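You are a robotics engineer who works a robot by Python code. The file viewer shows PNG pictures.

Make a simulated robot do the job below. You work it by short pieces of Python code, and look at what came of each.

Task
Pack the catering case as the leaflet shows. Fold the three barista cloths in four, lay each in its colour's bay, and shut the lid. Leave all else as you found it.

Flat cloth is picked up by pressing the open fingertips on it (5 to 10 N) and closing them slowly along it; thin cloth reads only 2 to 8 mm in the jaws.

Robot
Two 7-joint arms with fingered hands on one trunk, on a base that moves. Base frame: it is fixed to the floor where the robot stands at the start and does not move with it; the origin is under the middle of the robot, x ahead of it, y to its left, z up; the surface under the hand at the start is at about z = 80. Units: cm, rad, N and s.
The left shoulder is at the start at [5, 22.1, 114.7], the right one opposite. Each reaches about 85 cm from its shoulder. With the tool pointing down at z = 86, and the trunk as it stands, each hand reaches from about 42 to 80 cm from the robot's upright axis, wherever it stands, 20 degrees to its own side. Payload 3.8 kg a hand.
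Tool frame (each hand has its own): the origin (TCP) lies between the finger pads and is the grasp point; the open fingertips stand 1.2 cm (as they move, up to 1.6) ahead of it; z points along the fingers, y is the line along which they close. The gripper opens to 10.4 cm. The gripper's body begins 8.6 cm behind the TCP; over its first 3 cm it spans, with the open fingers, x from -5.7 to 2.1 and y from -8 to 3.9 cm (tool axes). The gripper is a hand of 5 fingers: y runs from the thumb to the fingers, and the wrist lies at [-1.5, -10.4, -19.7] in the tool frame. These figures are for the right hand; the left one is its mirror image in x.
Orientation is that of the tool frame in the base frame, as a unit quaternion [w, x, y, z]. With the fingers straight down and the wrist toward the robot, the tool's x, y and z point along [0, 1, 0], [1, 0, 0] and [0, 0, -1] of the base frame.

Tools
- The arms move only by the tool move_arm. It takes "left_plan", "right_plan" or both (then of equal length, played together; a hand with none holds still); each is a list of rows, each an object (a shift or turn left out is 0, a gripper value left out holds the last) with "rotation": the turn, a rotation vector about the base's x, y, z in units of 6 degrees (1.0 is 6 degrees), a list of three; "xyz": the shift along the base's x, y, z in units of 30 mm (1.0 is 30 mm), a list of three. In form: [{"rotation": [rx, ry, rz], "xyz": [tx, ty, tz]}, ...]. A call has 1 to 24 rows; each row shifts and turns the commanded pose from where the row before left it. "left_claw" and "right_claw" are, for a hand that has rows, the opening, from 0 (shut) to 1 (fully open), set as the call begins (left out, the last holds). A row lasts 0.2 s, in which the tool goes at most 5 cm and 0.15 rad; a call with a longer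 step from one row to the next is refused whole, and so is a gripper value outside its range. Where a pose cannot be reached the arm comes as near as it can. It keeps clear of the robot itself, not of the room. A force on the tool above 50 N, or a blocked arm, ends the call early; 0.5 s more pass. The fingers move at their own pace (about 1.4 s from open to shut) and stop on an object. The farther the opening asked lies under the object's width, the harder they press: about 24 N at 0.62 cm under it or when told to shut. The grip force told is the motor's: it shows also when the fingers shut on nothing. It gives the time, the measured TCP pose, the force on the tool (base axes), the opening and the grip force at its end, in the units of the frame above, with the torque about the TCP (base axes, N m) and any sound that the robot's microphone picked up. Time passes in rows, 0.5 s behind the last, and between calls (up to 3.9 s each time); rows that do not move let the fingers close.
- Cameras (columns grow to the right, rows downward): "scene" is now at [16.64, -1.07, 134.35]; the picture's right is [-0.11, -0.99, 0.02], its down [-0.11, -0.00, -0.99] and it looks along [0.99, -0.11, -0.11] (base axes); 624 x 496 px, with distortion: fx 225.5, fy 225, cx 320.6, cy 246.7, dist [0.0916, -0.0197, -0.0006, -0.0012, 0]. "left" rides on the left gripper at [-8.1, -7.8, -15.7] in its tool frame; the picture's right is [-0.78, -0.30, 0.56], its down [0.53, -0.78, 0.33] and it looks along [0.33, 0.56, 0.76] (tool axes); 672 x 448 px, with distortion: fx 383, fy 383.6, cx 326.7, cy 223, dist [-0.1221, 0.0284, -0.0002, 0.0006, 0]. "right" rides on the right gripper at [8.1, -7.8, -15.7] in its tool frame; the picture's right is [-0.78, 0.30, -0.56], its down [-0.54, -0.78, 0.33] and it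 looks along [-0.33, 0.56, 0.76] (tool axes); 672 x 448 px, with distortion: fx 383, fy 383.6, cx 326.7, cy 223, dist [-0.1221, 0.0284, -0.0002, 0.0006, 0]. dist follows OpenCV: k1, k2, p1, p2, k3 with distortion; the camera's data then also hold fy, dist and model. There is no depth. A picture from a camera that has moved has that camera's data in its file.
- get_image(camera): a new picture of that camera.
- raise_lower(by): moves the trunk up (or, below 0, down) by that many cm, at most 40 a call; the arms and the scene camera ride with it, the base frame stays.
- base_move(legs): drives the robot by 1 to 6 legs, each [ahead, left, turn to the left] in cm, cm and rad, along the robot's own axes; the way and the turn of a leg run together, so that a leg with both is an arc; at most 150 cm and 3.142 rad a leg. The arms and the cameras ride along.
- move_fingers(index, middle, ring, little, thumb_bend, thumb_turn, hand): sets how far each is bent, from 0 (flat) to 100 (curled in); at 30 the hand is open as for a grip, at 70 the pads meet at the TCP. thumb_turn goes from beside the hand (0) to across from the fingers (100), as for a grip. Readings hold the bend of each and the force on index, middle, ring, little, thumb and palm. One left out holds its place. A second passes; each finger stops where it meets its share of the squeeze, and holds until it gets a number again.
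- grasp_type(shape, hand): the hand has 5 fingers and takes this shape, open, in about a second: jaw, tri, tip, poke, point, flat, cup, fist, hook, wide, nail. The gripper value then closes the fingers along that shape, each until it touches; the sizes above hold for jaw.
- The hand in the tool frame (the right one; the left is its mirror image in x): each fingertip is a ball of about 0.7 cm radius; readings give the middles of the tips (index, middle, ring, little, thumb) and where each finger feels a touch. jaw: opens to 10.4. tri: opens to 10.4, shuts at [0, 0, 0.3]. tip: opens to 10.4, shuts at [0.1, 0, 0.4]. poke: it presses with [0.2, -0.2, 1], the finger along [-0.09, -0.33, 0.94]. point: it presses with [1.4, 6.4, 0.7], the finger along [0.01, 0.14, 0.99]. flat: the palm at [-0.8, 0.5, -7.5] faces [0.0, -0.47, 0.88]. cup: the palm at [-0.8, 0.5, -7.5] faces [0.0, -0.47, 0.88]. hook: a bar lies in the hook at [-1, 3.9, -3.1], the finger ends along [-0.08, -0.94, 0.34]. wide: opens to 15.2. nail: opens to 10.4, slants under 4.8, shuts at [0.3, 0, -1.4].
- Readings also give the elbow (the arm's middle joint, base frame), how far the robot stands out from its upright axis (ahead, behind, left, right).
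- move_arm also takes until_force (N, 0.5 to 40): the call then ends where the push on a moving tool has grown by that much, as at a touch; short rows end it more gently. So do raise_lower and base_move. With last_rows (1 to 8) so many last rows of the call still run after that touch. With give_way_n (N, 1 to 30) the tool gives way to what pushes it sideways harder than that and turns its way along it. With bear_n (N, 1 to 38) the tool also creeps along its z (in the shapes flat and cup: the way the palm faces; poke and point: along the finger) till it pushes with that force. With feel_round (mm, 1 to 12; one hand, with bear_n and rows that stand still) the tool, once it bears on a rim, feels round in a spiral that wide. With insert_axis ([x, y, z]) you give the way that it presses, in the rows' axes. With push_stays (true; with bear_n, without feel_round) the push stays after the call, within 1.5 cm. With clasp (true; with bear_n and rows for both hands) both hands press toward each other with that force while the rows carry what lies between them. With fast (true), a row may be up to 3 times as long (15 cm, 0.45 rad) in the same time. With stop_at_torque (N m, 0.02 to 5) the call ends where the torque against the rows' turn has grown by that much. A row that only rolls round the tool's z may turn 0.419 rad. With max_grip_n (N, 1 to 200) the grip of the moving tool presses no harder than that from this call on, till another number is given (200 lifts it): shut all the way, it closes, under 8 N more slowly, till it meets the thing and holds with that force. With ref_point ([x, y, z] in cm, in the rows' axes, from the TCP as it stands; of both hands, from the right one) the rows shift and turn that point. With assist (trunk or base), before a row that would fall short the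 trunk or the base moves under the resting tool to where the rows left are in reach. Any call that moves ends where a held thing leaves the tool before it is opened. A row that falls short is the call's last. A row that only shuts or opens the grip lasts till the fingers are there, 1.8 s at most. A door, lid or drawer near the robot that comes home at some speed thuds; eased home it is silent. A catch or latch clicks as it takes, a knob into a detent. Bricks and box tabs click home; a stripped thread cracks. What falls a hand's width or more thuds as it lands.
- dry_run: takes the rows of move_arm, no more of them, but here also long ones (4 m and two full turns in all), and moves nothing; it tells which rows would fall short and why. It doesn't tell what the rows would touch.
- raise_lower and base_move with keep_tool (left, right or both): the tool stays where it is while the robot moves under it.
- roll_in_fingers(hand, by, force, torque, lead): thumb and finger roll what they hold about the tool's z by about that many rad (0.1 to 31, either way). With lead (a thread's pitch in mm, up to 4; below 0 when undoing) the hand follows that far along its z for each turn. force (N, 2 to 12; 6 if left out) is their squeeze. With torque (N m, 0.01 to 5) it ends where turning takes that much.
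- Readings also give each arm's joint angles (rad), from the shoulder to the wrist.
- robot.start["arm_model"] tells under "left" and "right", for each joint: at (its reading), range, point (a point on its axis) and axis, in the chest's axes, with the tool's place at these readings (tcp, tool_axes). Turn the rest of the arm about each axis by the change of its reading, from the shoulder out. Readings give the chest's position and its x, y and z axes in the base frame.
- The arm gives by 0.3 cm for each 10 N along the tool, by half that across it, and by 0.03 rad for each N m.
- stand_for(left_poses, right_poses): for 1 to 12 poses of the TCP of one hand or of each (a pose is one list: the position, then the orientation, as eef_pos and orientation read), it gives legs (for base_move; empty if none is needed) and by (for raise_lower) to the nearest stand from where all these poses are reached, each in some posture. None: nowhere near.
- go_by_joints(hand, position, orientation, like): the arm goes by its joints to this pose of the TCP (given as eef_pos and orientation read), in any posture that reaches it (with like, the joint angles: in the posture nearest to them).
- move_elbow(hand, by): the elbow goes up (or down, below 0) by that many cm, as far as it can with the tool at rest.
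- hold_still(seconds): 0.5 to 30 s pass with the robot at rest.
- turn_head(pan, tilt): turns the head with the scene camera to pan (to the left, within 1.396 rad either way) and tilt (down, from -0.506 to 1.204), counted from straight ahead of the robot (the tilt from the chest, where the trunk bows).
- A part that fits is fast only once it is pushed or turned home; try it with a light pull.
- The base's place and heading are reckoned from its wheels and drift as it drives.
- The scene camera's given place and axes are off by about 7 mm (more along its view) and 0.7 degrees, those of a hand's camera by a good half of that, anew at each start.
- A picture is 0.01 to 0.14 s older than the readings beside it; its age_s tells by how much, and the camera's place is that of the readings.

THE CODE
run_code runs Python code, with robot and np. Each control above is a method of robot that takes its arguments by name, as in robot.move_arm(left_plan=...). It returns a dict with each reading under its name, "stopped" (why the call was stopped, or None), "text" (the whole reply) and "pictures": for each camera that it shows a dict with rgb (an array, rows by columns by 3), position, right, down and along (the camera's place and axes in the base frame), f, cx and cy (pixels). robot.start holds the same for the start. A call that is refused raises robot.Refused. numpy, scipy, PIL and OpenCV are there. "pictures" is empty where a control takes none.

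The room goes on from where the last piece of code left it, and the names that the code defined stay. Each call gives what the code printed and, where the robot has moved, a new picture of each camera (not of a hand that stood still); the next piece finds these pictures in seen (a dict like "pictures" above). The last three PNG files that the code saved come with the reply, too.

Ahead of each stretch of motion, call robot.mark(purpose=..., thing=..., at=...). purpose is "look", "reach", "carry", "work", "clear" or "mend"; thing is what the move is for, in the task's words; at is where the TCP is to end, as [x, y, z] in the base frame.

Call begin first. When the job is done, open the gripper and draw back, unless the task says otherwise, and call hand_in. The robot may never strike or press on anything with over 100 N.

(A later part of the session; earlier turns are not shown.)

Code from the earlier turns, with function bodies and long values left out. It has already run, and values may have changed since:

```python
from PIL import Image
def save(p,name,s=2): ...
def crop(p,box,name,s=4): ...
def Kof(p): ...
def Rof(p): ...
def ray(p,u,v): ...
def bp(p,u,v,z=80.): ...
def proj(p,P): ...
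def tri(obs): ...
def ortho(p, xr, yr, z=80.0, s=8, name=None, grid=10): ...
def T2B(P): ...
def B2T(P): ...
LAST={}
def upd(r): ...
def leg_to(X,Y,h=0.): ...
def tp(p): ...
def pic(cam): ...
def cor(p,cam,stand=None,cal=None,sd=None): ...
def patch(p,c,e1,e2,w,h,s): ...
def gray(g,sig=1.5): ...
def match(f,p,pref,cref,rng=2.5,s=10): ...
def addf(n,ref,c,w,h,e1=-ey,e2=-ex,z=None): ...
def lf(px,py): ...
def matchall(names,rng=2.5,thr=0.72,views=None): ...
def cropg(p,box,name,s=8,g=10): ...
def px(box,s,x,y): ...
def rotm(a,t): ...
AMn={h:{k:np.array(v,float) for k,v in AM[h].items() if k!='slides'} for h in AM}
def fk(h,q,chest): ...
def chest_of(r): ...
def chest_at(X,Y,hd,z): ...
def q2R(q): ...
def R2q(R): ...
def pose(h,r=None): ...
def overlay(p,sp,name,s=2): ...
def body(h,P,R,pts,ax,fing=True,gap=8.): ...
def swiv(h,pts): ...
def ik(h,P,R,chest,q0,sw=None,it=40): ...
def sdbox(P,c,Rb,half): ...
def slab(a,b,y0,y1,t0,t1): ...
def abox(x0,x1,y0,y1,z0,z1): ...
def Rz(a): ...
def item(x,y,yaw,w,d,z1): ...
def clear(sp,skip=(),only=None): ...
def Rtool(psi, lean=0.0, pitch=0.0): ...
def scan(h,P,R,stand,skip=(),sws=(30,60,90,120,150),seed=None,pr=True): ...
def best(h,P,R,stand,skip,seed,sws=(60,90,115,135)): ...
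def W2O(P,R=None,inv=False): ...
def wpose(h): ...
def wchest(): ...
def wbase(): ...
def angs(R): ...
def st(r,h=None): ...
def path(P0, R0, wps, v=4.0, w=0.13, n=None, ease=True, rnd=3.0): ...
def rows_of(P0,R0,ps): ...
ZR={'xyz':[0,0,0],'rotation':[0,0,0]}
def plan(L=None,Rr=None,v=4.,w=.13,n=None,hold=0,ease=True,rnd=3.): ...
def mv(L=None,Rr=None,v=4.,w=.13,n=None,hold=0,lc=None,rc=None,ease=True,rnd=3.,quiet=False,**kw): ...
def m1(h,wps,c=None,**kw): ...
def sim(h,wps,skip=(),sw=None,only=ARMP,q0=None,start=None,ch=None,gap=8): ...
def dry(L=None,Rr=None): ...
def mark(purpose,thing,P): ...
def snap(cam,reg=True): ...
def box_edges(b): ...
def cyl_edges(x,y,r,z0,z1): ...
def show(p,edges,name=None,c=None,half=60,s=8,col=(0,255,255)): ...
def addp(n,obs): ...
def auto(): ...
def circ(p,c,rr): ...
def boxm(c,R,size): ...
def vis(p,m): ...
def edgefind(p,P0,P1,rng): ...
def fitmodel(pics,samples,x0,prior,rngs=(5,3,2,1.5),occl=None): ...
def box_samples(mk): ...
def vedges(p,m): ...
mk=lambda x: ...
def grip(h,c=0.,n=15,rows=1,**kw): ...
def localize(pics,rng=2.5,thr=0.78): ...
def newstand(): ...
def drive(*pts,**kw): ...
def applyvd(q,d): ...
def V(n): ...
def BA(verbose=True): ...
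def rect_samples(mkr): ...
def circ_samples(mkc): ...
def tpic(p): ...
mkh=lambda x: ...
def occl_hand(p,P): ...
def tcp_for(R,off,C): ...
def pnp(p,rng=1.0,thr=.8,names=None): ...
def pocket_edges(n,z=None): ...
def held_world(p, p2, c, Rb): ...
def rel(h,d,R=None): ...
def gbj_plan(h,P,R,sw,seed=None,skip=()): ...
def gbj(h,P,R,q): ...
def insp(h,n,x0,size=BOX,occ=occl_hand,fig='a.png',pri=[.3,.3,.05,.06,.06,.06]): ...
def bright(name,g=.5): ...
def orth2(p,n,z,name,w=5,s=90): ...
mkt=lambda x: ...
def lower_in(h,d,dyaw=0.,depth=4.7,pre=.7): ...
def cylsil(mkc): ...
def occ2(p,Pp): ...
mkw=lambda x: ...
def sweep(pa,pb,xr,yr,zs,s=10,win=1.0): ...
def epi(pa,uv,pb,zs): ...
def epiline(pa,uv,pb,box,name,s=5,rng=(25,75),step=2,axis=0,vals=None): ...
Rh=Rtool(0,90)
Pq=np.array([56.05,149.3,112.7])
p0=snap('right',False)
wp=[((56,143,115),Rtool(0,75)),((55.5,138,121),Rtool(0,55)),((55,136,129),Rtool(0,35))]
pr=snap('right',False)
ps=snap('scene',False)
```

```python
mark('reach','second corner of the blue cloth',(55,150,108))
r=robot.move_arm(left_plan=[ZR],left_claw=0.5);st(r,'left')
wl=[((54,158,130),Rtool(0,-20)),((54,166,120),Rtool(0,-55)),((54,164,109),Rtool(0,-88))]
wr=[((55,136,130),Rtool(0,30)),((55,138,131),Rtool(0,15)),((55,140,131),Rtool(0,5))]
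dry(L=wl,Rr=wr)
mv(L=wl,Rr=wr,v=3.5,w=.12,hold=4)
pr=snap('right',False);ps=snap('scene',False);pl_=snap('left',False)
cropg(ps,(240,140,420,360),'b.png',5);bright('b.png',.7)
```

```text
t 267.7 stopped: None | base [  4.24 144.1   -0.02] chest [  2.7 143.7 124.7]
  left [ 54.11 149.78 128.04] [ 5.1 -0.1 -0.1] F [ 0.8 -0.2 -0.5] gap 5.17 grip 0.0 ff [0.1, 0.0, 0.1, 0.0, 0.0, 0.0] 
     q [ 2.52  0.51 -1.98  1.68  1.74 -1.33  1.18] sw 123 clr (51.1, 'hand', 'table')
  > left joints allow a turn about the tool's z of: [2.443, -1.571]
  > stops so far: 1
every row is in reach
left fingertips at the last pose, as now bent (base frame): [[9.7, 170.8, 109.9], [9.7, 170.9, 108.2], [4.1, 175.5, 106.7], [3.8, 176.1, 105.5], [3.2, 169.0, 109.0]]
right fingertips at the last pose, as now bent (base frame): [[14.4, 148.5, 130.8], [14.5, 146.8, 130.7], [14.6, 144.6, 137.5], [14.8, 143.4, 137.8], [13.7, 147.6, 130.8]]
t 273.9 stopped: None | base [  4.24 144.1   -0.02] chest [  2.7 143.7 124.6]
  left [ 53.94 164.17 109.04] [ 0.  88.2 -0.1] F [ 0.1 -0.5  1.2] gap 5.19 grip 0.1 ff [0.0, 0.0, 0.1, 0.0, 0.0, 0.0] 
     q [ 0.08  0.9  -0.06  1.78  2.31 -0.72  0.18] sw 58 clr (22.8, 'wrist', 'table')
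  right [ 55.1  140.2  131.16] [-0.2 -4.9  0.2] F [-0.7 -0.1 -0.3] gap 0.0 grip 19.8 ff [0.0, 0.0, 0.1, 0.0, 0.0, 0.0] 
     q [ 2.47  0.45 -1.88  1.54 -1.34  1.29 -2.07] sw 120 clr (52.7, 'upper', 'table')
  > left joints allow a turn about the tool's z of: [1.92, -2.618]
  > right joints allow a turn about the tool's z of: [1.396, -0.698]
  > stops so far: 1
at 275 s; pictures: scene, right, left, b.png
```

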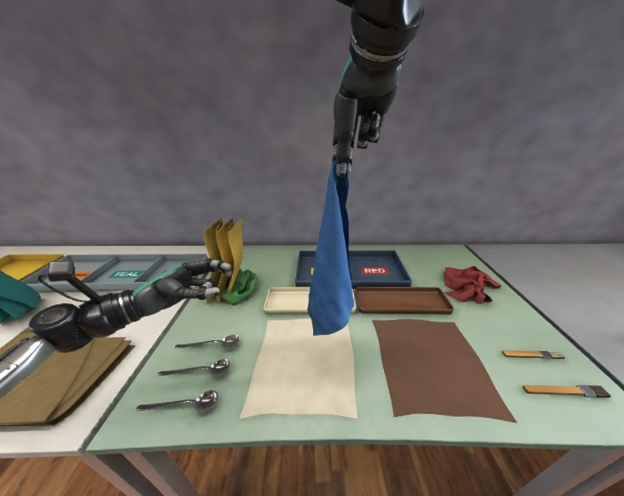

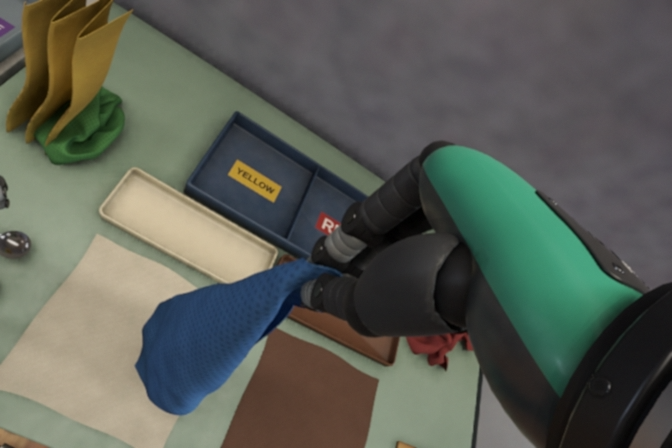

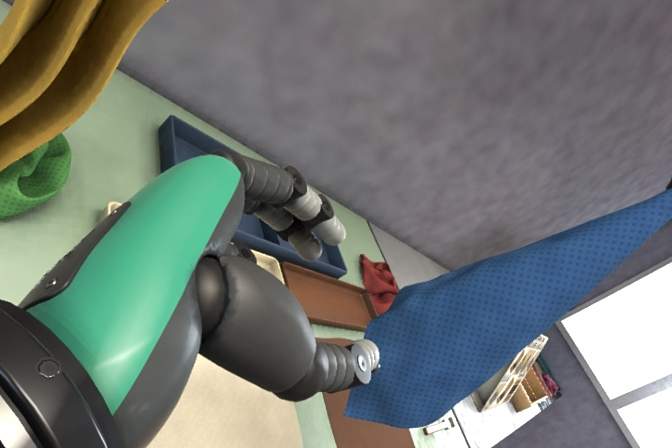

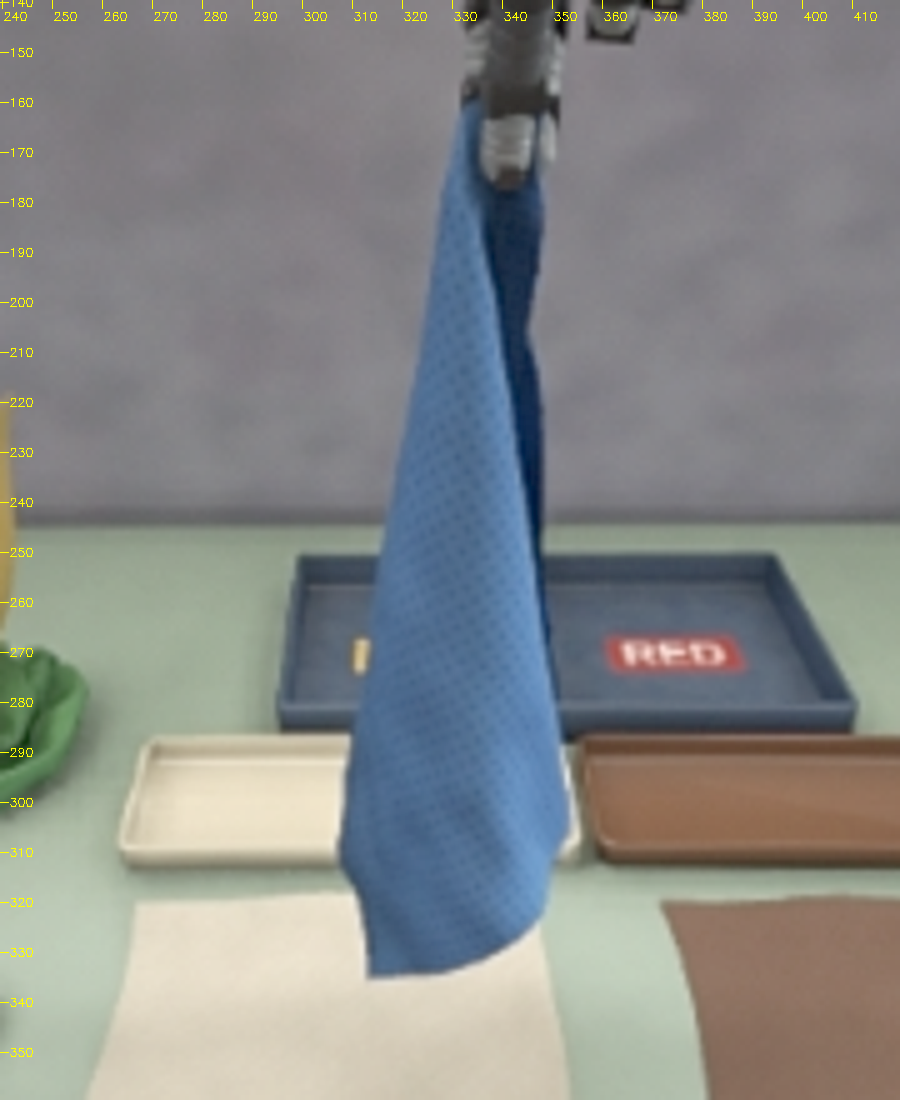

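```python
ch=wchest();qr=np.array(LAST['right_joint angles']);ql=np.array(LAST['left_joint angles'])
def tryp(h,P,R,q0,sws):
    out=[]
    for sw in sws:
        q,ep,er=ik(h,np.array(P,float),R,ch,q0,np.radians(sw),80);lo,hi=AMn[h]['range'].T
        if ep<.1 and er<.01: out.append((sw,round(float(np.minimum(q-lo,hi-q).min()),2),np.round(q,1).tolist()))
    return out
for P in [(55,140,131),(50,150,128),(45,155,126)]:
  for psi in(40,60,80):
    for lean in(5,-20,30):
        print(P,psi,lean,tryp('right',P,Rtool(psi,lean),qr,(70,100,130)))
```

```text
(55, 140, 131) 40 5 [(70, 0.16, [1.8, 0.5, -1.0, 1.4, -1.6, 1.6, -2.8]), (100, 0.1, [2.2, 0.6, -1.6, 1.4, -1.2, 1.2, -2.9])]
(55, 140, 131) 40 -20 [(70, 0.09, [1.8, 0.4, -1.0, 1.6, -2.0, 1.7, -2.9]), (100, 0.18, [2.2, 0.5, -1.5, 1.6, -1.6, 1.4, -2.8]), (130, 0.11, [2.6, 0.4, -2.0, 1.6, -1.2, 1.1, -2.9])]
(55, 140, 131) 40 30 [(70, 0.17, [1.8, 0.6, -1.1, 1.3, -1.2, 1.4, -2.8]), (100, 0.0, [2.2, 0.6, -1.7, 1.3, -0.7, 1.2, -3.0])]
(55, 140, 131) 60 5 []
(55, 140, 131) 60 -20 []
(55, 140, 131) 60 30 []
(55, 140, 131) 80 5 []
(55, 140, 131) 80 -20 []
(55, 140, 131) 80 30 []
(50, 150, 128) 40 5 [(70, 0.42, [1.7, 0.3, -1.0, 1.6, -1.8, 1.6, -2.6]), (100, 0.42, [2.1, 0.4, -1.5, 1.6, -1.4, 1.2, -2.6]), (130, 0.25, [2.5, 0.3, -2.0, 1.6, -0.9, 0.9, -2.8])]
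(50, 150, 128) 40 -20 [(70, 0.17, [1.7, 0.1, -1.0, 1.6, -2.2, 1.8, -2.7]), (100, 0.43, [2.1, 0.3, -1.4, 1.6, -1.8, 1.5, -2.6]), (130, 0.42, [2.5, 0.2, -1.8, 1.6, -1.4, 1.2, -2.6])]
(50, 150, 128) 40 30 [(70, 0.46, [1.7, 0.4, -1.1, 1.5, -1.4, 1.3, -2.5]), (100, 0.31, [2.1, 0.5, -1.6, 1.5, -0.9, 1.0, -2.7])]
(50, 150, 128) 60 5 [(70, 0.02, [1.7, 0.3, -1.0, 1.4, -1.5, 1.5, -3.0])]
(50, 150, 128) 60 -20 [(70, 0.0, [1.7, 0.2, -1.0, 1.7, -1.9, 1.6, -3.0]), (100, 0.07, [2.1, 0.4, -1.4, 1.7, -1.6, 1.3, -2.9]), (130, 0.0, [2.5, 0.3, -1.9, 1.7, -1.2, 0.9, -3.0])]
(50, 150, 128) 60 30 [(70, 0.0, [1.7, 0.3, -1.1, 1.2, -1.1, 1.4, -3.0])]
(50, 150, 128) 80 5 []
(50, 150, 128) 80 -20 []
(50, 150, 128) 80 30 []
(45, 155, 126) 40 5 [(70, 0.39, [1.7, 0.2, -1.0, 1.7, -1.9, 1.6, -2.4]), (100, 0.64, [2.1, 0.3, -1.4, 1.7, -1.5, 1.3, -2.4]), (130, 0.48, [2.5, 0.3, -1.9, 1.7, -1.1, 0.9, -2.5])]
(45, 155, 126) 40 -20 [(70, 0.08, [1.7, -0.0, -1.0, 1.7, -2.2, 1.9, -2.6]), (100, 0.41, [2.0, 0.1, -1.3, 1.7, -1.8, 1.6, -2.4]), (130, 0.52, [2.4, 0.1, -1.7, 1.7, -1.5, 1.2, -2.4])]
(45, 155, 126) 40 30 [(70, 0.66, [1.6, 0.4, -1.0, 1.7, -1.5, 1.3, -2.3]), (100, 0.56, [2.1, 0.5, -1.6, 1.7, -1.1, 0.9, -2.4]), (130, 0.2, [2.5, 0.4, -2.1, 1.7, -0.5, 0.7, -2.8])]
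(45, 155, 126) 60 5 [(70, 0.21, [1.7, 0.2, -1.0, 1.6, -1.6, 1.5, -2.8]), (100, 0.16, [2.1, 0.3, -1.5, 1.6, -1.2, 1.2, -2.8])]
(45, 155, 126) 60 -20 [(70, 0.16, [1.7, 0.1, -1.0, 1.7, -2.0, 1.7, -2.8]), (100, 0.27, [2.0, 0.2, -1.4, 1.7, -1.7, 1.3, -2.7]), (130, 0.24, [2.5, 0.2, -1.8, 1.7, -1.3, 1.0, -2.8])]
(45, 155, 126) 60 30 [(70, 0.19, [1.7, 0.3, -1.1, 1.5, -1.2, 1.3, -2.8]), (100, 0.0, [2.0, 0.4, -1.6, 1.5, -0.8, 1.1, -3.0])]
(45, 155, 126) 80 5 []
(45, 155, 126) 80 -20 []
(45, 155, 126) 80 30 []
at 275 s; pictures: none, as the robot has not moved
```

```python
wr=[((50,147,130),Rtool(55,-10))];wl=[((58,165,106),Rtool(-30,-88))]
dry(L=wl,Rr=wr)
mv(L=wl,Rr=wr,v=3,w=.1,hold=5)
pr=snap('right',False);ps=snap('scene',False);pl_=snap('left',False)
cropg(ps,(210,140,390,380),'b.png',4);bright('b.png',.7);save(pl_,'a.png')
```

```text
every row is in reach
left fingertips at the last pose, as now bent (base frame): [[13.1, 171.1, 106.9], [13.1, 171.1, 105.2], [10.7, 178.0, 103.7], [10.7, 178.6, 102.5], [6.6, 172.8, 106.0]]
right fingertips at the last pose, as now bent (base frame): [[6.9, 153.3, 129.4], [8.3, 152.5, 129.8], [8.5, 152.0, 136.9], [9.5, 151.4, 137.5], [7.2, 152.3, 129.6]]
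t 278.3 stopped: None | base [  4.24 144.1   -0.02] chest [  2.7 143.8 124.7]
  left [ 58.19 164.94 105.95] [-30.   87.7   0.1] F [ 0.7 -0.3  0.3] gap 5.19 grip 0.2 ff [0.0, 0.1, 0.0, 0.0, 0.1, 0.1] 
     q [ 0.84  0.6  -0.42  0.81  2.25 -1.58 -0.07] sw 43 clr (19.8, 'wrist', 'table')
  right [ 49.83 146.98 129.89] [55.   9.8 -0.1] F [ 0.1  1.4 -0.8] gap 0.0 grip 20.4 ff [0.0, 0.0, 0.1, 0.1, 0.0, 0.0] 
     q [ 2.32  0.45 -1.67  1.6  -1.22  1.15 -2.96] sw 111 clr (51.8, 'upper', 'table')
  > left joints allow a turn about the tool's z of: [0.349, -1.571]
  > right joints allow a turn about the tool's z of: [2.443, 0.0]
  > stops so far: 1
at 279 s; pictures: scene, right, left, b.png, a.png
```

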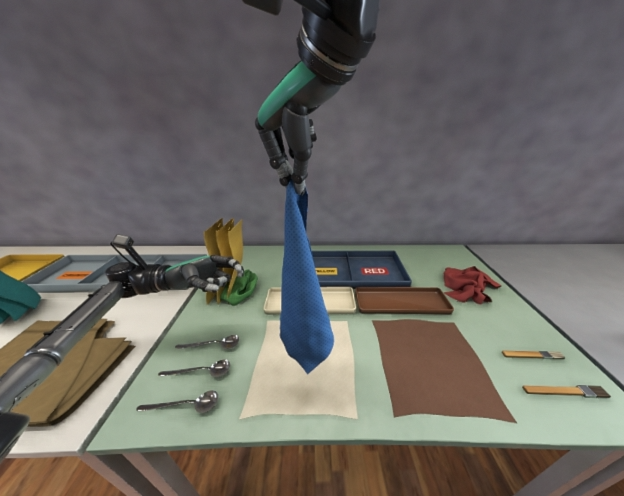

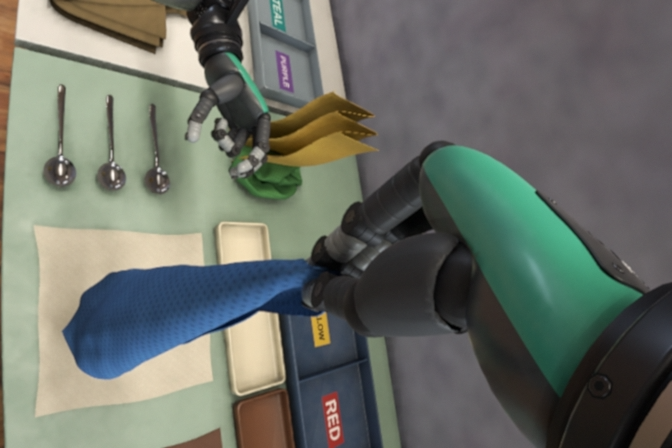

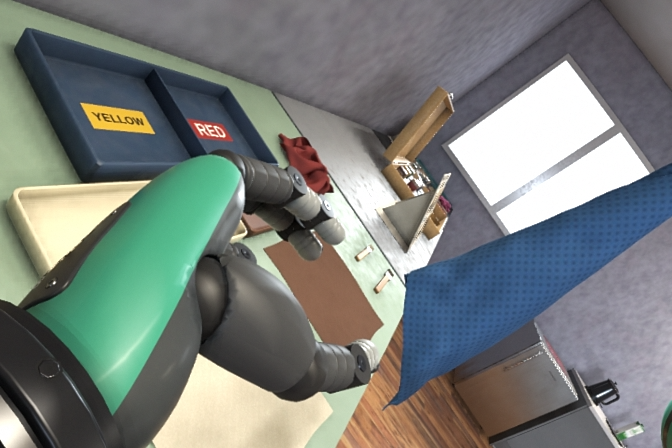

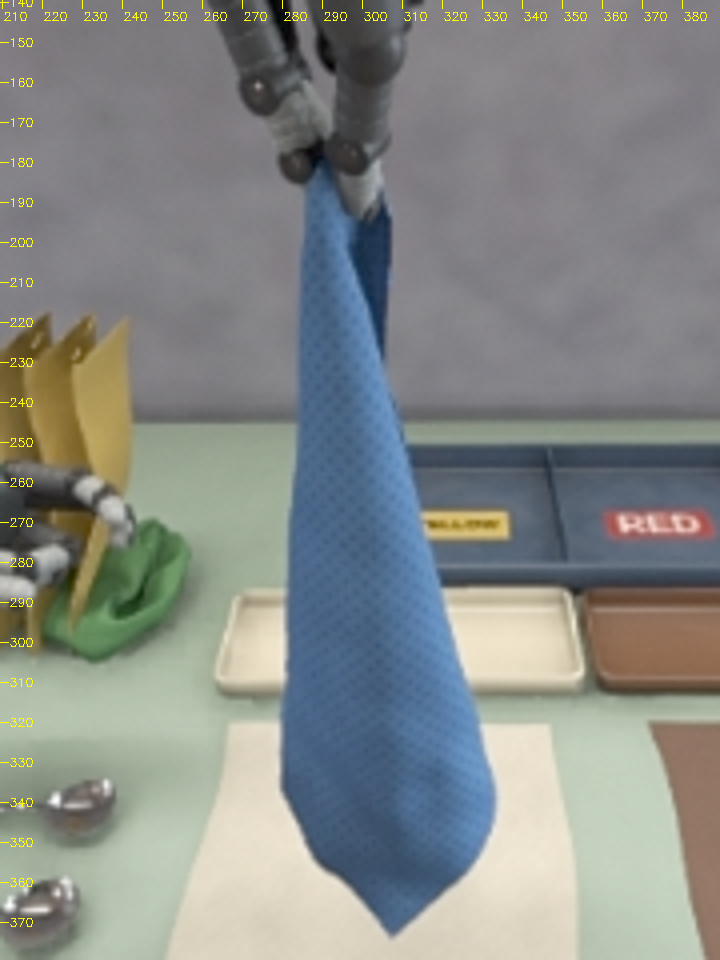

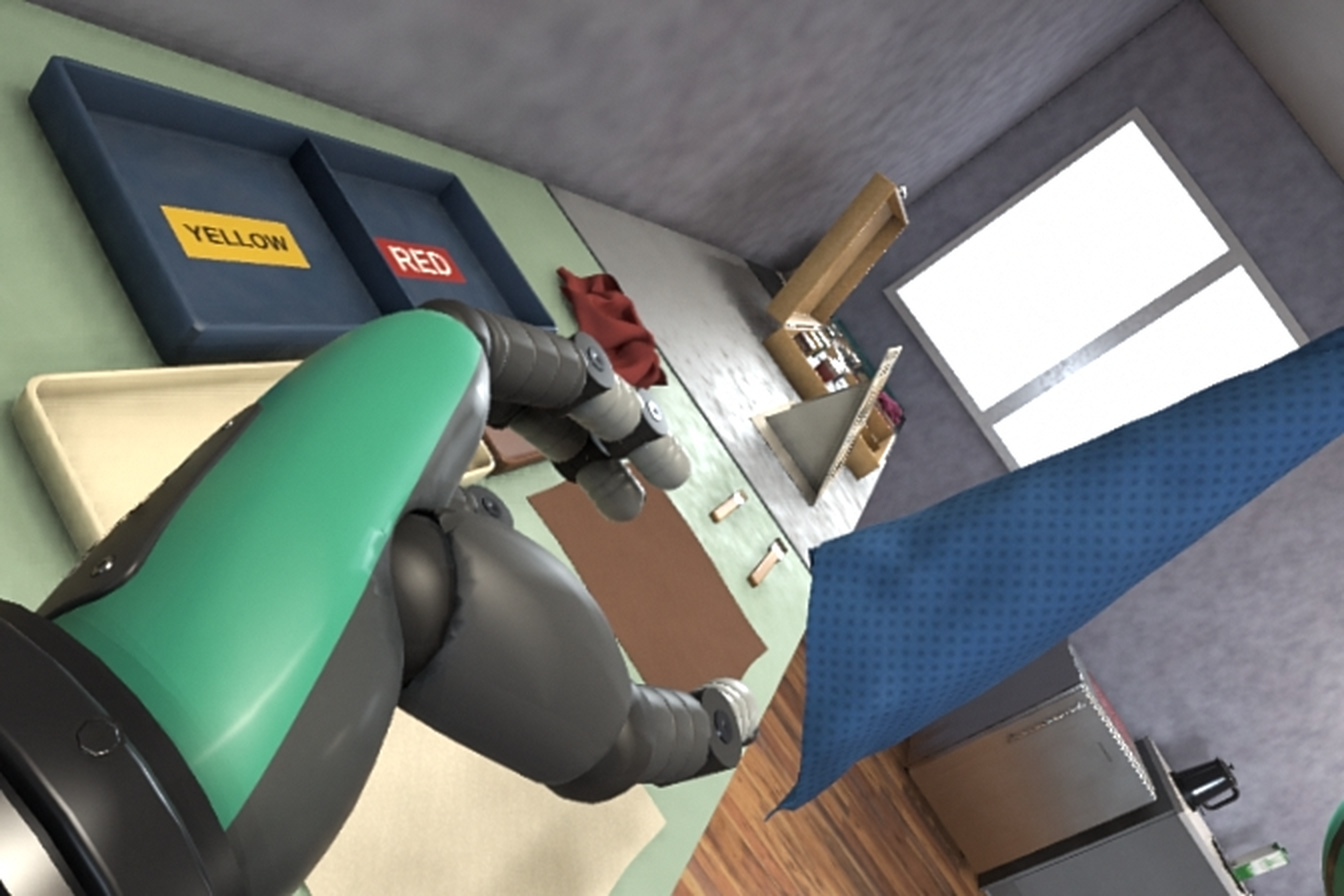

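```python
cc,e=tri([(ps,307.3,373.5),(pl_,383,410),(pr,63,331)]);PR=wpose('right')[0];print(cc,e,np.linalg.norm(cc-PR))
d=ray(pl_,406,275)
for t in range(26,42,2):
    Q=pl_['position']+d*t;print(t,Q,round(np.linalg.norm(Q-PR),1),round(np.linalg.norm(Q-cc),1),proj(ps,Q)[0],proj(pr,Q)[0])
cropg(pl_,(370,220,520,420),'a.png',5,20);bright('a.png',.6)
```

```text
[ 43.49 146.    93.64] [array([-0.2, -0.2]), array([0. , 0.7]), array([0.3, 0.7])] 36.810523263828934
26 [ 56.09 157.41 107.41] 25.6 21.9 [256.28 278.71] [213.4  207.54]
28 [ 55.85 155.51 106.86] 25.3 20.4 [265.18 281.35] [210.22 225.73]
30 [ 55.61 153.6  106.3 ] 25.2 19.1 [274.   283.98] [207.09 244.03]
32 [ 55.37 151.7  105.75] 25.2 17.9 [282.76 286.61] [204.02 262.41]
34 [ 55.13 149.79 105.19] 25.4 16.8 [291.46 289.23] [201.   280.84]
36 [ 54.89 147.88 104.63] 25.8 15.9 [300.12 291.86] [198.05 299.28]
38 [ 54.65 145.98 104.08] 26.3 15.3 [308.74 294.49] [195.17 317.71]
40 [ 54.41 144.07 103.52] 26.9 14.8 [317.32 297.12] [192.36 336.09]
at 279 s; pictures: a.png
```

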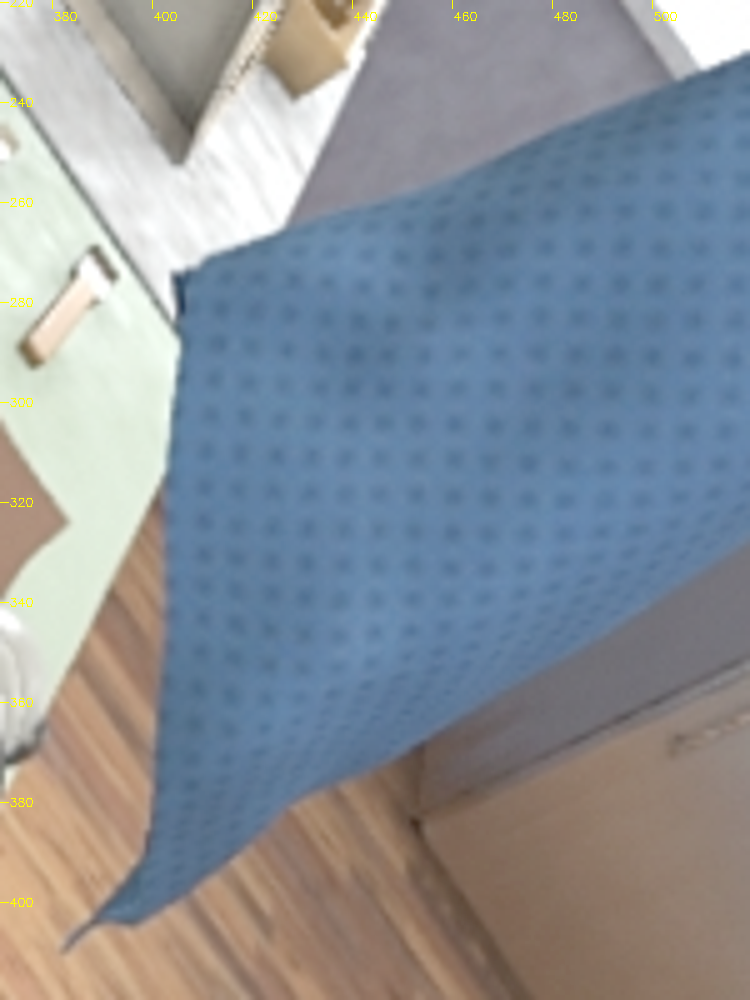

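```python
qr=np.array(LAST['right_joint angles'])
for P in [(50,141,123),(54,141,123)]:
  for pit in(-20,-32):
    q=qr.copy();out=[]
    for psi in range(40,-200,-30):
        q,ep,er=ik('right',np.array(P,float),Rtool(psi,0,pit),ch,q,np.radians(120),60);out.append((psi,round(ep+er*20,1),np.round(q[4:],1).tolist()))
    print(P,pit,out)
```

```text
(50, 141, 123) -20 [(40, np.float64(0.0), [-1.0, 1.3, -2.9]), (10, np.float64(0.0), [-1.1, 1.4, -2.3]), (-20, np.float64(0.0), [-1.2, 1.5, -1.8]), (-50, np.float64(0.0), [-1.2, 1.7, -1.2]), (-80, np.float64(0.0), [-1.1, 1.8, -0.7]), (-110, np.float64(0.0), [-1.0, 1.9, -0.2]), (-140, np.float64(0.0), [-0.9, 1.9, 0.3]), (-170, np.float64(0.0), [-0.7, 1.9, 0.8])]
(50, 141, 123) -32 [(40, np.float64(0.0), [-0.9, 1.6, -2.9]), (10, np.float64(0.0), [-1.0, 1.6, -2.4]), (-20, np.float64(0.0), [-1.0, 1.6, -1.9]), (-50, np.float64(0.0), [-1.0, 1.6, -1.3]), (-80, np.float64(0.0), [-1.0, 1.7, -0.8]), (-110, np.float64(0.0), [-0.9, 1.7, -0.2]), (-140, np.float64(0.0), [-0.9, 1.7, 0.3]), (-170, np.float64(0.0), [-0.8, 1.7, 0.8])]
(54, 141, 123) -20 [(40, np.float64(0.0), [-1.0, 1.3, -3.0]), (10, np.float64(0.0), [-1.1, 1.4, -2.4]), (-20, np.float64(0.0), [-1.2, 1.5, -1.9]), (-50, np.float64(0.0), [-1.2, 1.7, -1.3]), (-80, np.float64(0.0), [-1.2, 1.8, -0.9]), (-110, np.float64(0.0), [-1.0, 1.9, -0.4]), (-140, np.float64(0.0), [-0.9, 2.0, 0.1]), (-170, np.float64(0.0), [-0.8, 1.9, 0.6])]
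(54, 141, 123) -32 [(40, np.float64(1.1), [-1.0, 1.6, -3.0]), (10, np.float64(0.0), [-1.0, 1.6, -2.5]), (-20, np.float64(0.0), [-1.0, 1.6, -2.0]), (-50, np.float64(0.0), [-1.0, 1.7, -1.4]), (-80, np.float64(0.0), [-1.0, 1.7, -0.9]), (-110, np.float64(0.0), [-1.0, 1.7, -0.3]), (-140, np.float64(0.0), [-0.9, 1.7, 0.2]), (-170, np.float64(0.0), [-0.9, 1.7, 0.7])]
at 279 s; pictures: none, as the robot has not moved
```

```python
wr=[((50,144,127),Rtool(0,0,-18)),((51,141,124),Rtool(-50,0,-27)),((51,141,124),Rtool(-100,0,-28))];wl=[((54,162,101),Rtool(0,-88))]
dry(L=wl,Rr=wr)
mv(L=wl,Rr=wr,v=3,w=.135,hold=3)
pr=snap('right',False);ps=snap('scene',False);pl_=snap('left',False)
cropg(ps,(260,180,420,400),'b.png',4);bright('b.png',.7)
```

```text
every row is in reach
left fingertips at the last pose, as now bent (base frame): [[10.1, 168.9, 102.0], [10.1, 168.9, 100.3], [4.5, 173.6, 98.7], [4.3, 174.2, 97.6], [3.6, 167.1, 101.1]]
right fingertips at the last pose, as now bent (base frame): [[10.9, 147.3, 123.6], [9.3, 147.5, 123.7], [8.1, 144.4, 130.1], [6.9, 144.2, 130.6], [10.3, 147.9, 123.9]]
t 285.2 stopped: None | base [  4.24 144.1   -0.02] chest [  2.7 143.8 124.7]
  left [ 53.82 161.95 101.15] [-0.2 88.   0. ] F [-0.5  0.2 -0.7] gap 5.19 grip 0.2 ff [0.0, 0.1, 0.0, 0.0, 0.1, 0.0] 
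     q [ 0.07  0.75 -0.14  1.65  2.3  -0.76 -0.02] sw 53 clr (14.7, 'wrist', 'table')
  right [ 51.2  140.95 124.02] [-99.8   0.2 -27.6] F [1.  0.5 0.8] gap 0.0 grip 19.5 ff [0.1, 0.0, 0.0, 0.0, 0.0, 0.0] 
     q [ 2.46  0.2  -2.11  1.33 -0.79  1.68 -0.55] sw 134 clr (45.5, 'hand', 'table')
  > left joints allow a turn about the tool's z of: [1.571, -2.618]
  > right joints allow a turn about the tool's z of: [3.665, -2.618]
  > stops so far: 1
at 287 s; pictures: scene, right, left, b.png
```

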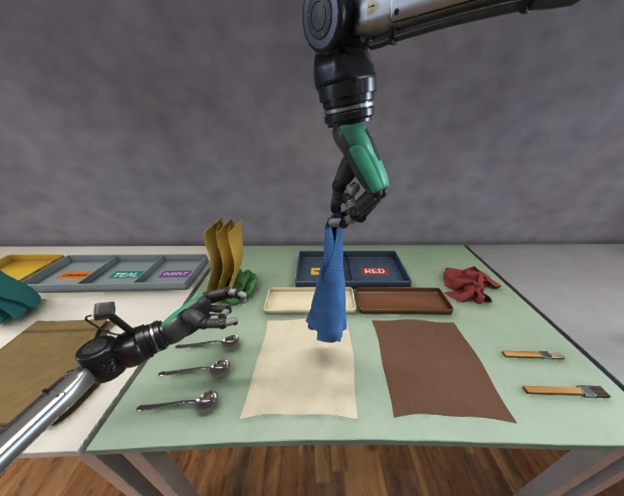

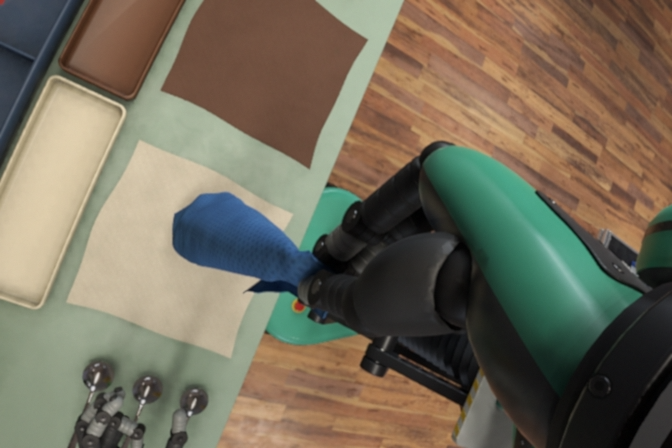

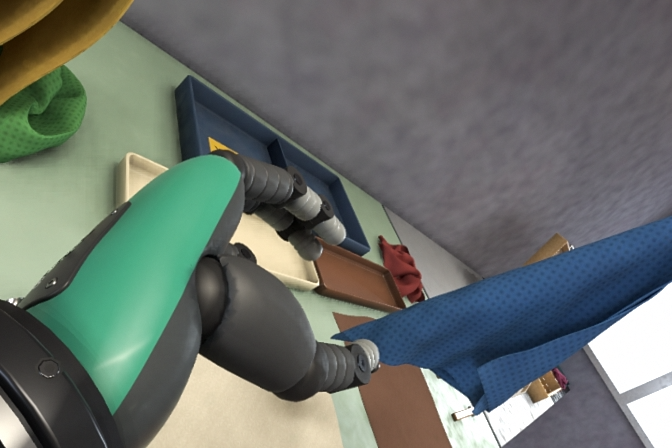

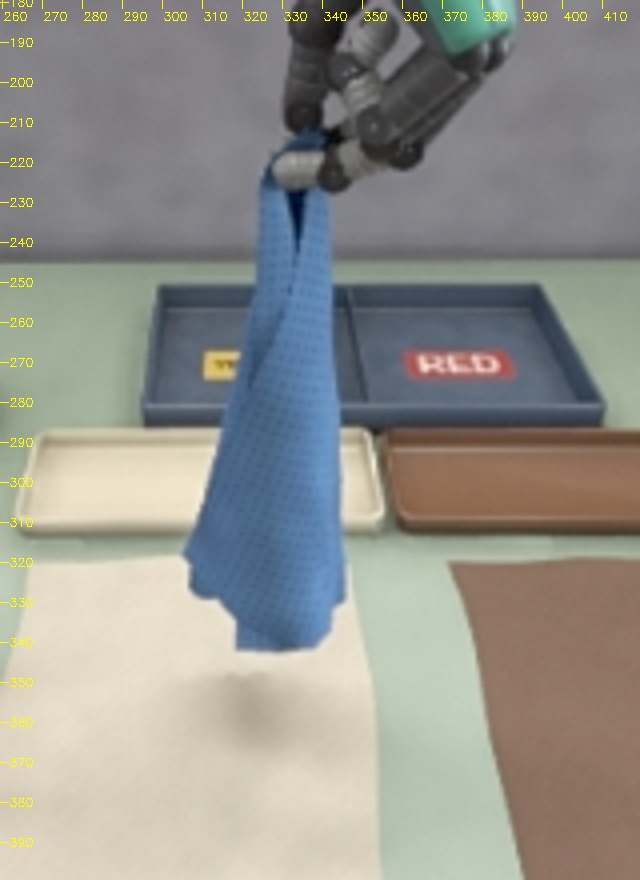

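```python
Image.fromarray(np.hstack([cropg(pl_,(420,280,620,430),None,4,20),cropg(pr,(190,200,340,350),None,4,20)])).save('a.png');bright('a.png',.6)
ca,e=tri([(ps,305.3,318.5),(pl_,478,368),(pr,244.5,292)]);print(ca,e,np.linalg.norm(ca-wpose('right')[0]))
epiline(ps,[(305.5,318),(311,303),(317,287),(312,323)],pl_,(420,280,620,430),'b.png',6,vals=range(42,56,1))
```

```text
[ 49.52 146.4  102.18] [array([0.4, 0.6]), array([1.9, 0.7]), array([-2. ,  0.4])] 22.574230468573763
at 287 s; pictures: a.png, b.png
```

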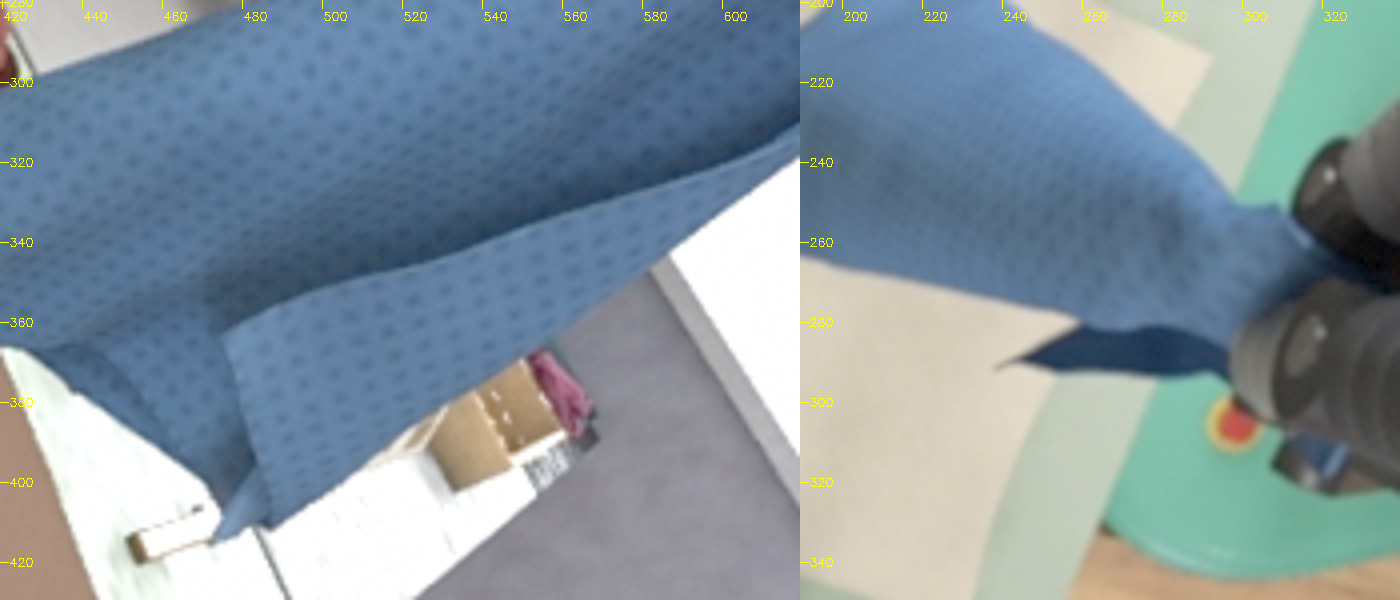

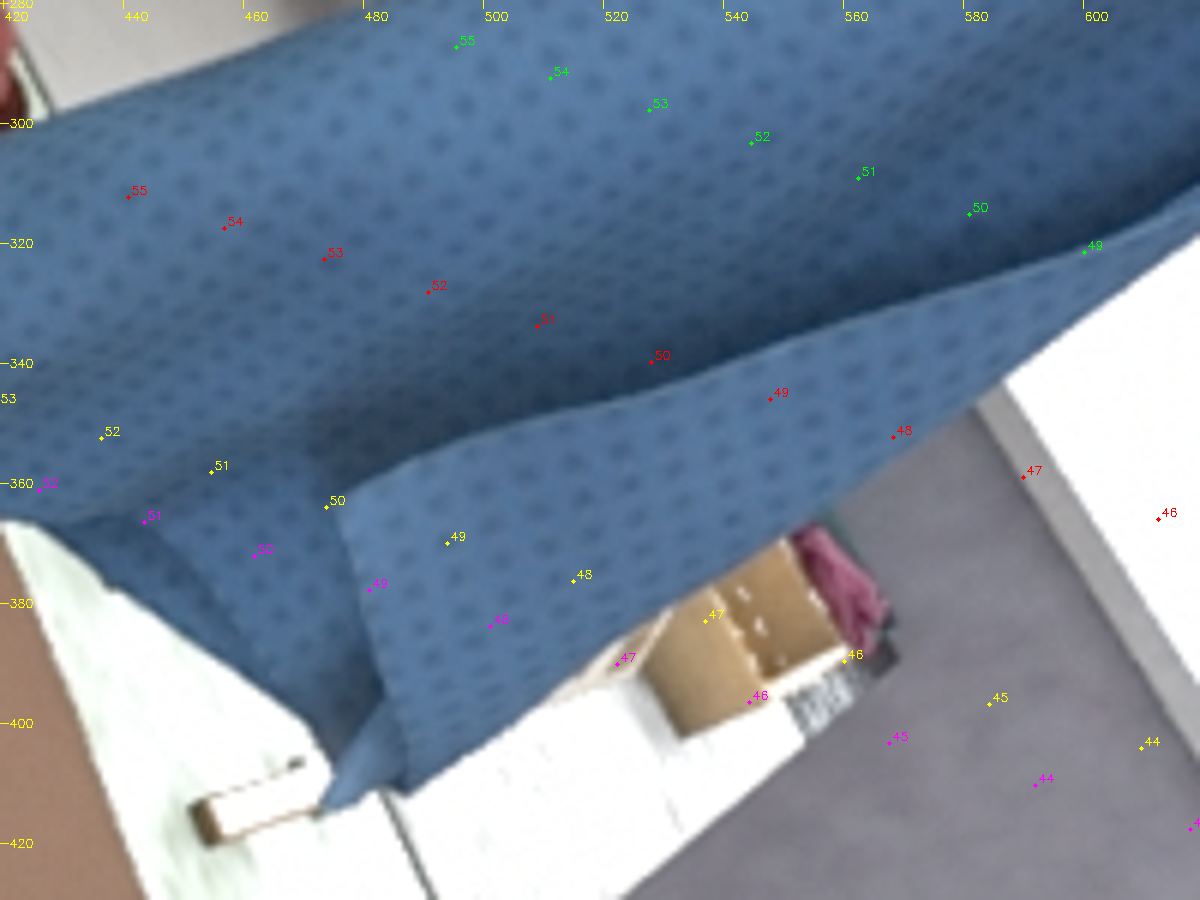

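```python
Rl=Rtool(-25,-90);Pq=np.array([49.25,145.3,103.1])-Rl[:,1]*.8-Rl[:,2]*.1
wl=[(Pq-Rl[:,2]*5.5,Rl)];dry(L=wl+[(Pq,Rl)])
mark('reach','second corner of the blue cloth',Pq)
m1('left',wl,c=.36,v=3)
pl_=snap('left',False);ps=snap('scene',False);pr=snap('right',False)
def tips_at(h,P,R): return [P+R@np.array(LAST[h+'_fingertips'][i]) for i in(0,1,4)]
def showt(p,T,name=None,half=110,s=4,c=None,g=.7):
    im=show(p,sum([circ(p,t,.7) for t in T],[]),None,c=c,half=half,s=s);im=(255*(im/255)**g).astype(np.uint8)
    if name: Image.fromarray(im).save(name)
    return im
T=tips_at('left',Pq,Rl)
Image.fromarray(np.hstack([showt(pl_,T,half=80),showt(pr,T,half=40,s=8),showt(ps,T,half=40,s=8)])).save('a.png')
```

```text
every row is in reach
left fingertips at the last pose, as now bent (base frame): [[9.6, 150.3, 103.9], [9.6, 150.3, 102.2], [6.5, 156.8, 100.5], [6.5, 157.4, 99.3], [3.0, 151.4, 103.0]]
t 293.6 stopped: None | base [  4.24 144.1   -0.02] chest [  2.7 143.8 124.7]
  left [ 51.09 150.64 103.11] [-24.8  90.    0. ] F [0.6 0.2 1. ] gap 3.49 grip 0.0 ff [0.1, 0.0, 0.0, 0.0, 0.0, 0.1] 
     q [ 0.39  0.63 -0.43  1.52  2.24 -1.03  0.04] sw 47 clr (16.0, 'wrist', 'table')
  > left joints allow a turn about the tool's z of: [1.396, -2.269]
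  > stops so far: 1
at 295 s; pictures: scene, left, a.png
```

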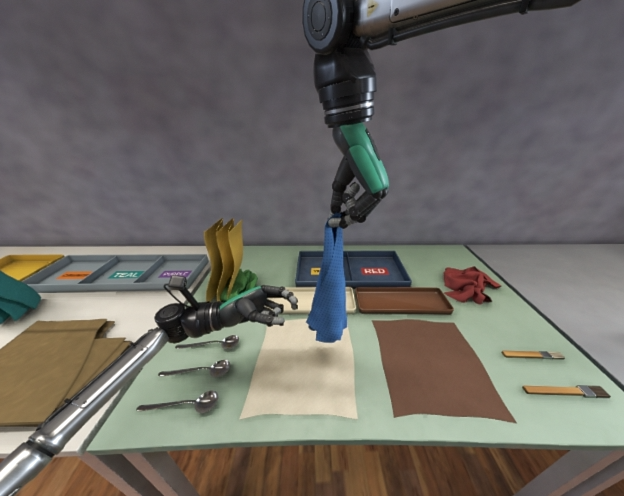

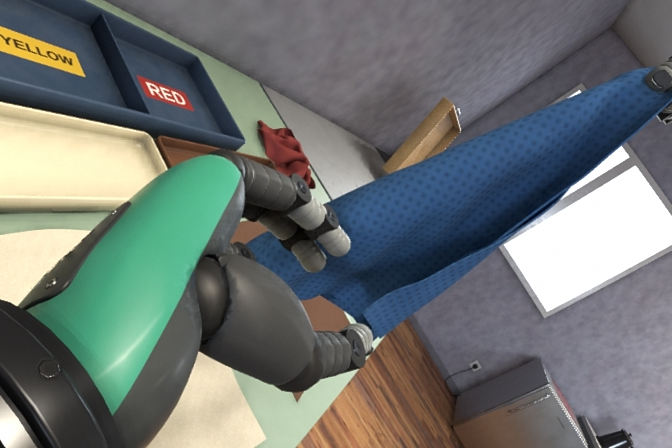

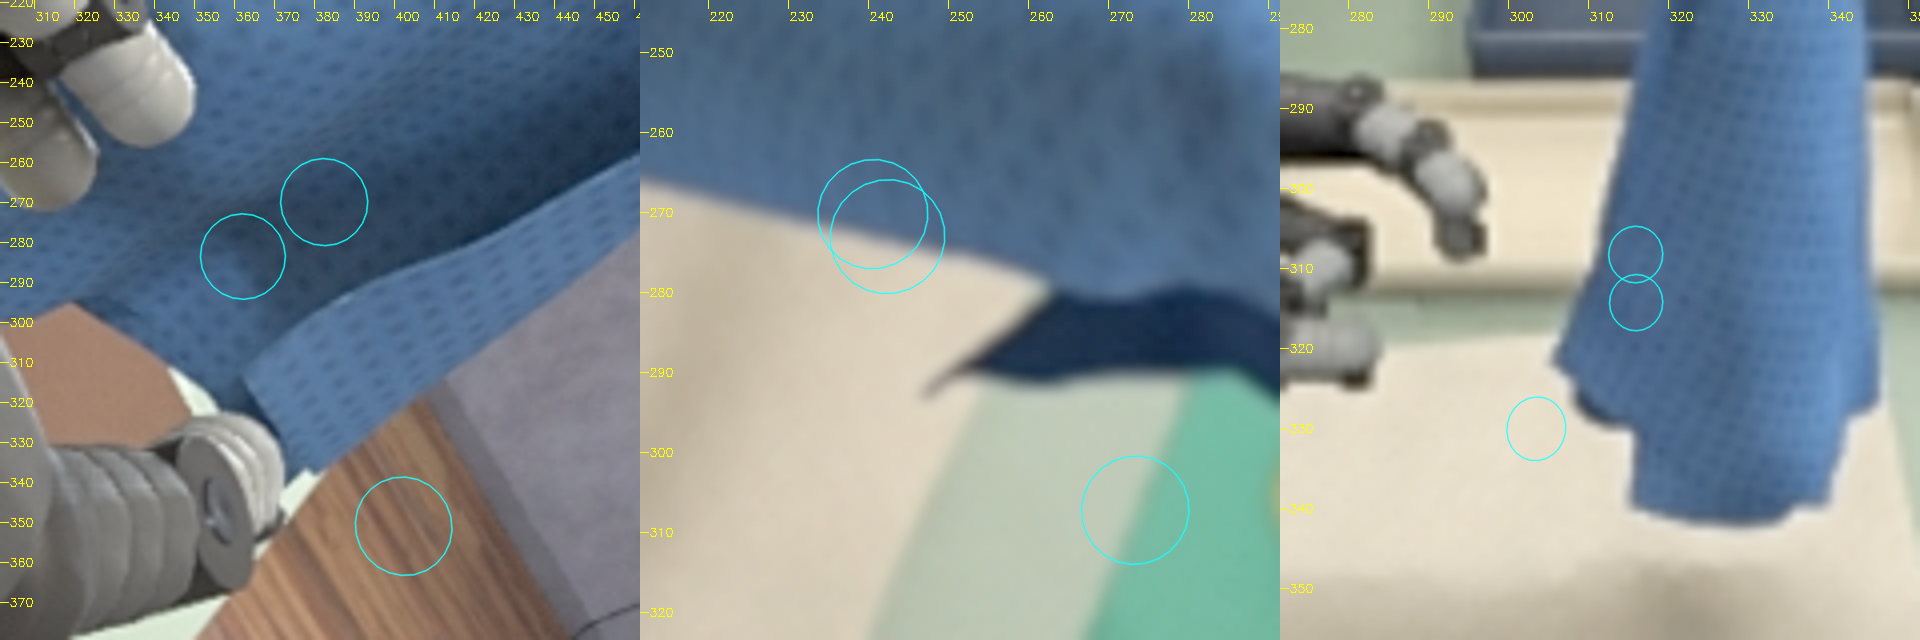

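```python
print(wpose('left'), wpose('right'), wbase(), wchest())
print(Pq, Rl)
pl=snap('left',reg=False); ps=snap('scene',reg=False); pr=snap('right',reg=False)
save(pl,'l.png'); save(ps,'s.png'); save(pr,'r.png')
import inspect
```

```text
(array([ 51.09, 150.64, 103.11]), array([[ 0.  ,  0.91, -0.42],
       [ 0.  , -0.42, -0.91],
       [-1.  ,  0.  ,  0.  ]])) (array([ 51.19, 140.94, 124.01]), array([[ 0.99, -0.15,  0.07],
       [-0.17, -0.87,  0.46],
       [-0.01, -0.46, -0.89]])) (np.float64(4.2367731877463), np.float64(144.09997891837702), np.float64(-0.016247005422745913)) (array([  2.73, 143.8 , 124.72]), array([[ 1.  ,  0.02,  0.05],
       [-0.02,  1.  , -0.  ],
       [-0.05, -0.  ,  1.  ]]))
[ 48.57 145.73 103.1 ] [[ 0.    0.91 -0.42]
 [ 0.   -0.42 -0.91]
 [-1.    0.   -0.  ]]
at 301 s; pictures: l.png, s.png, r.png
```

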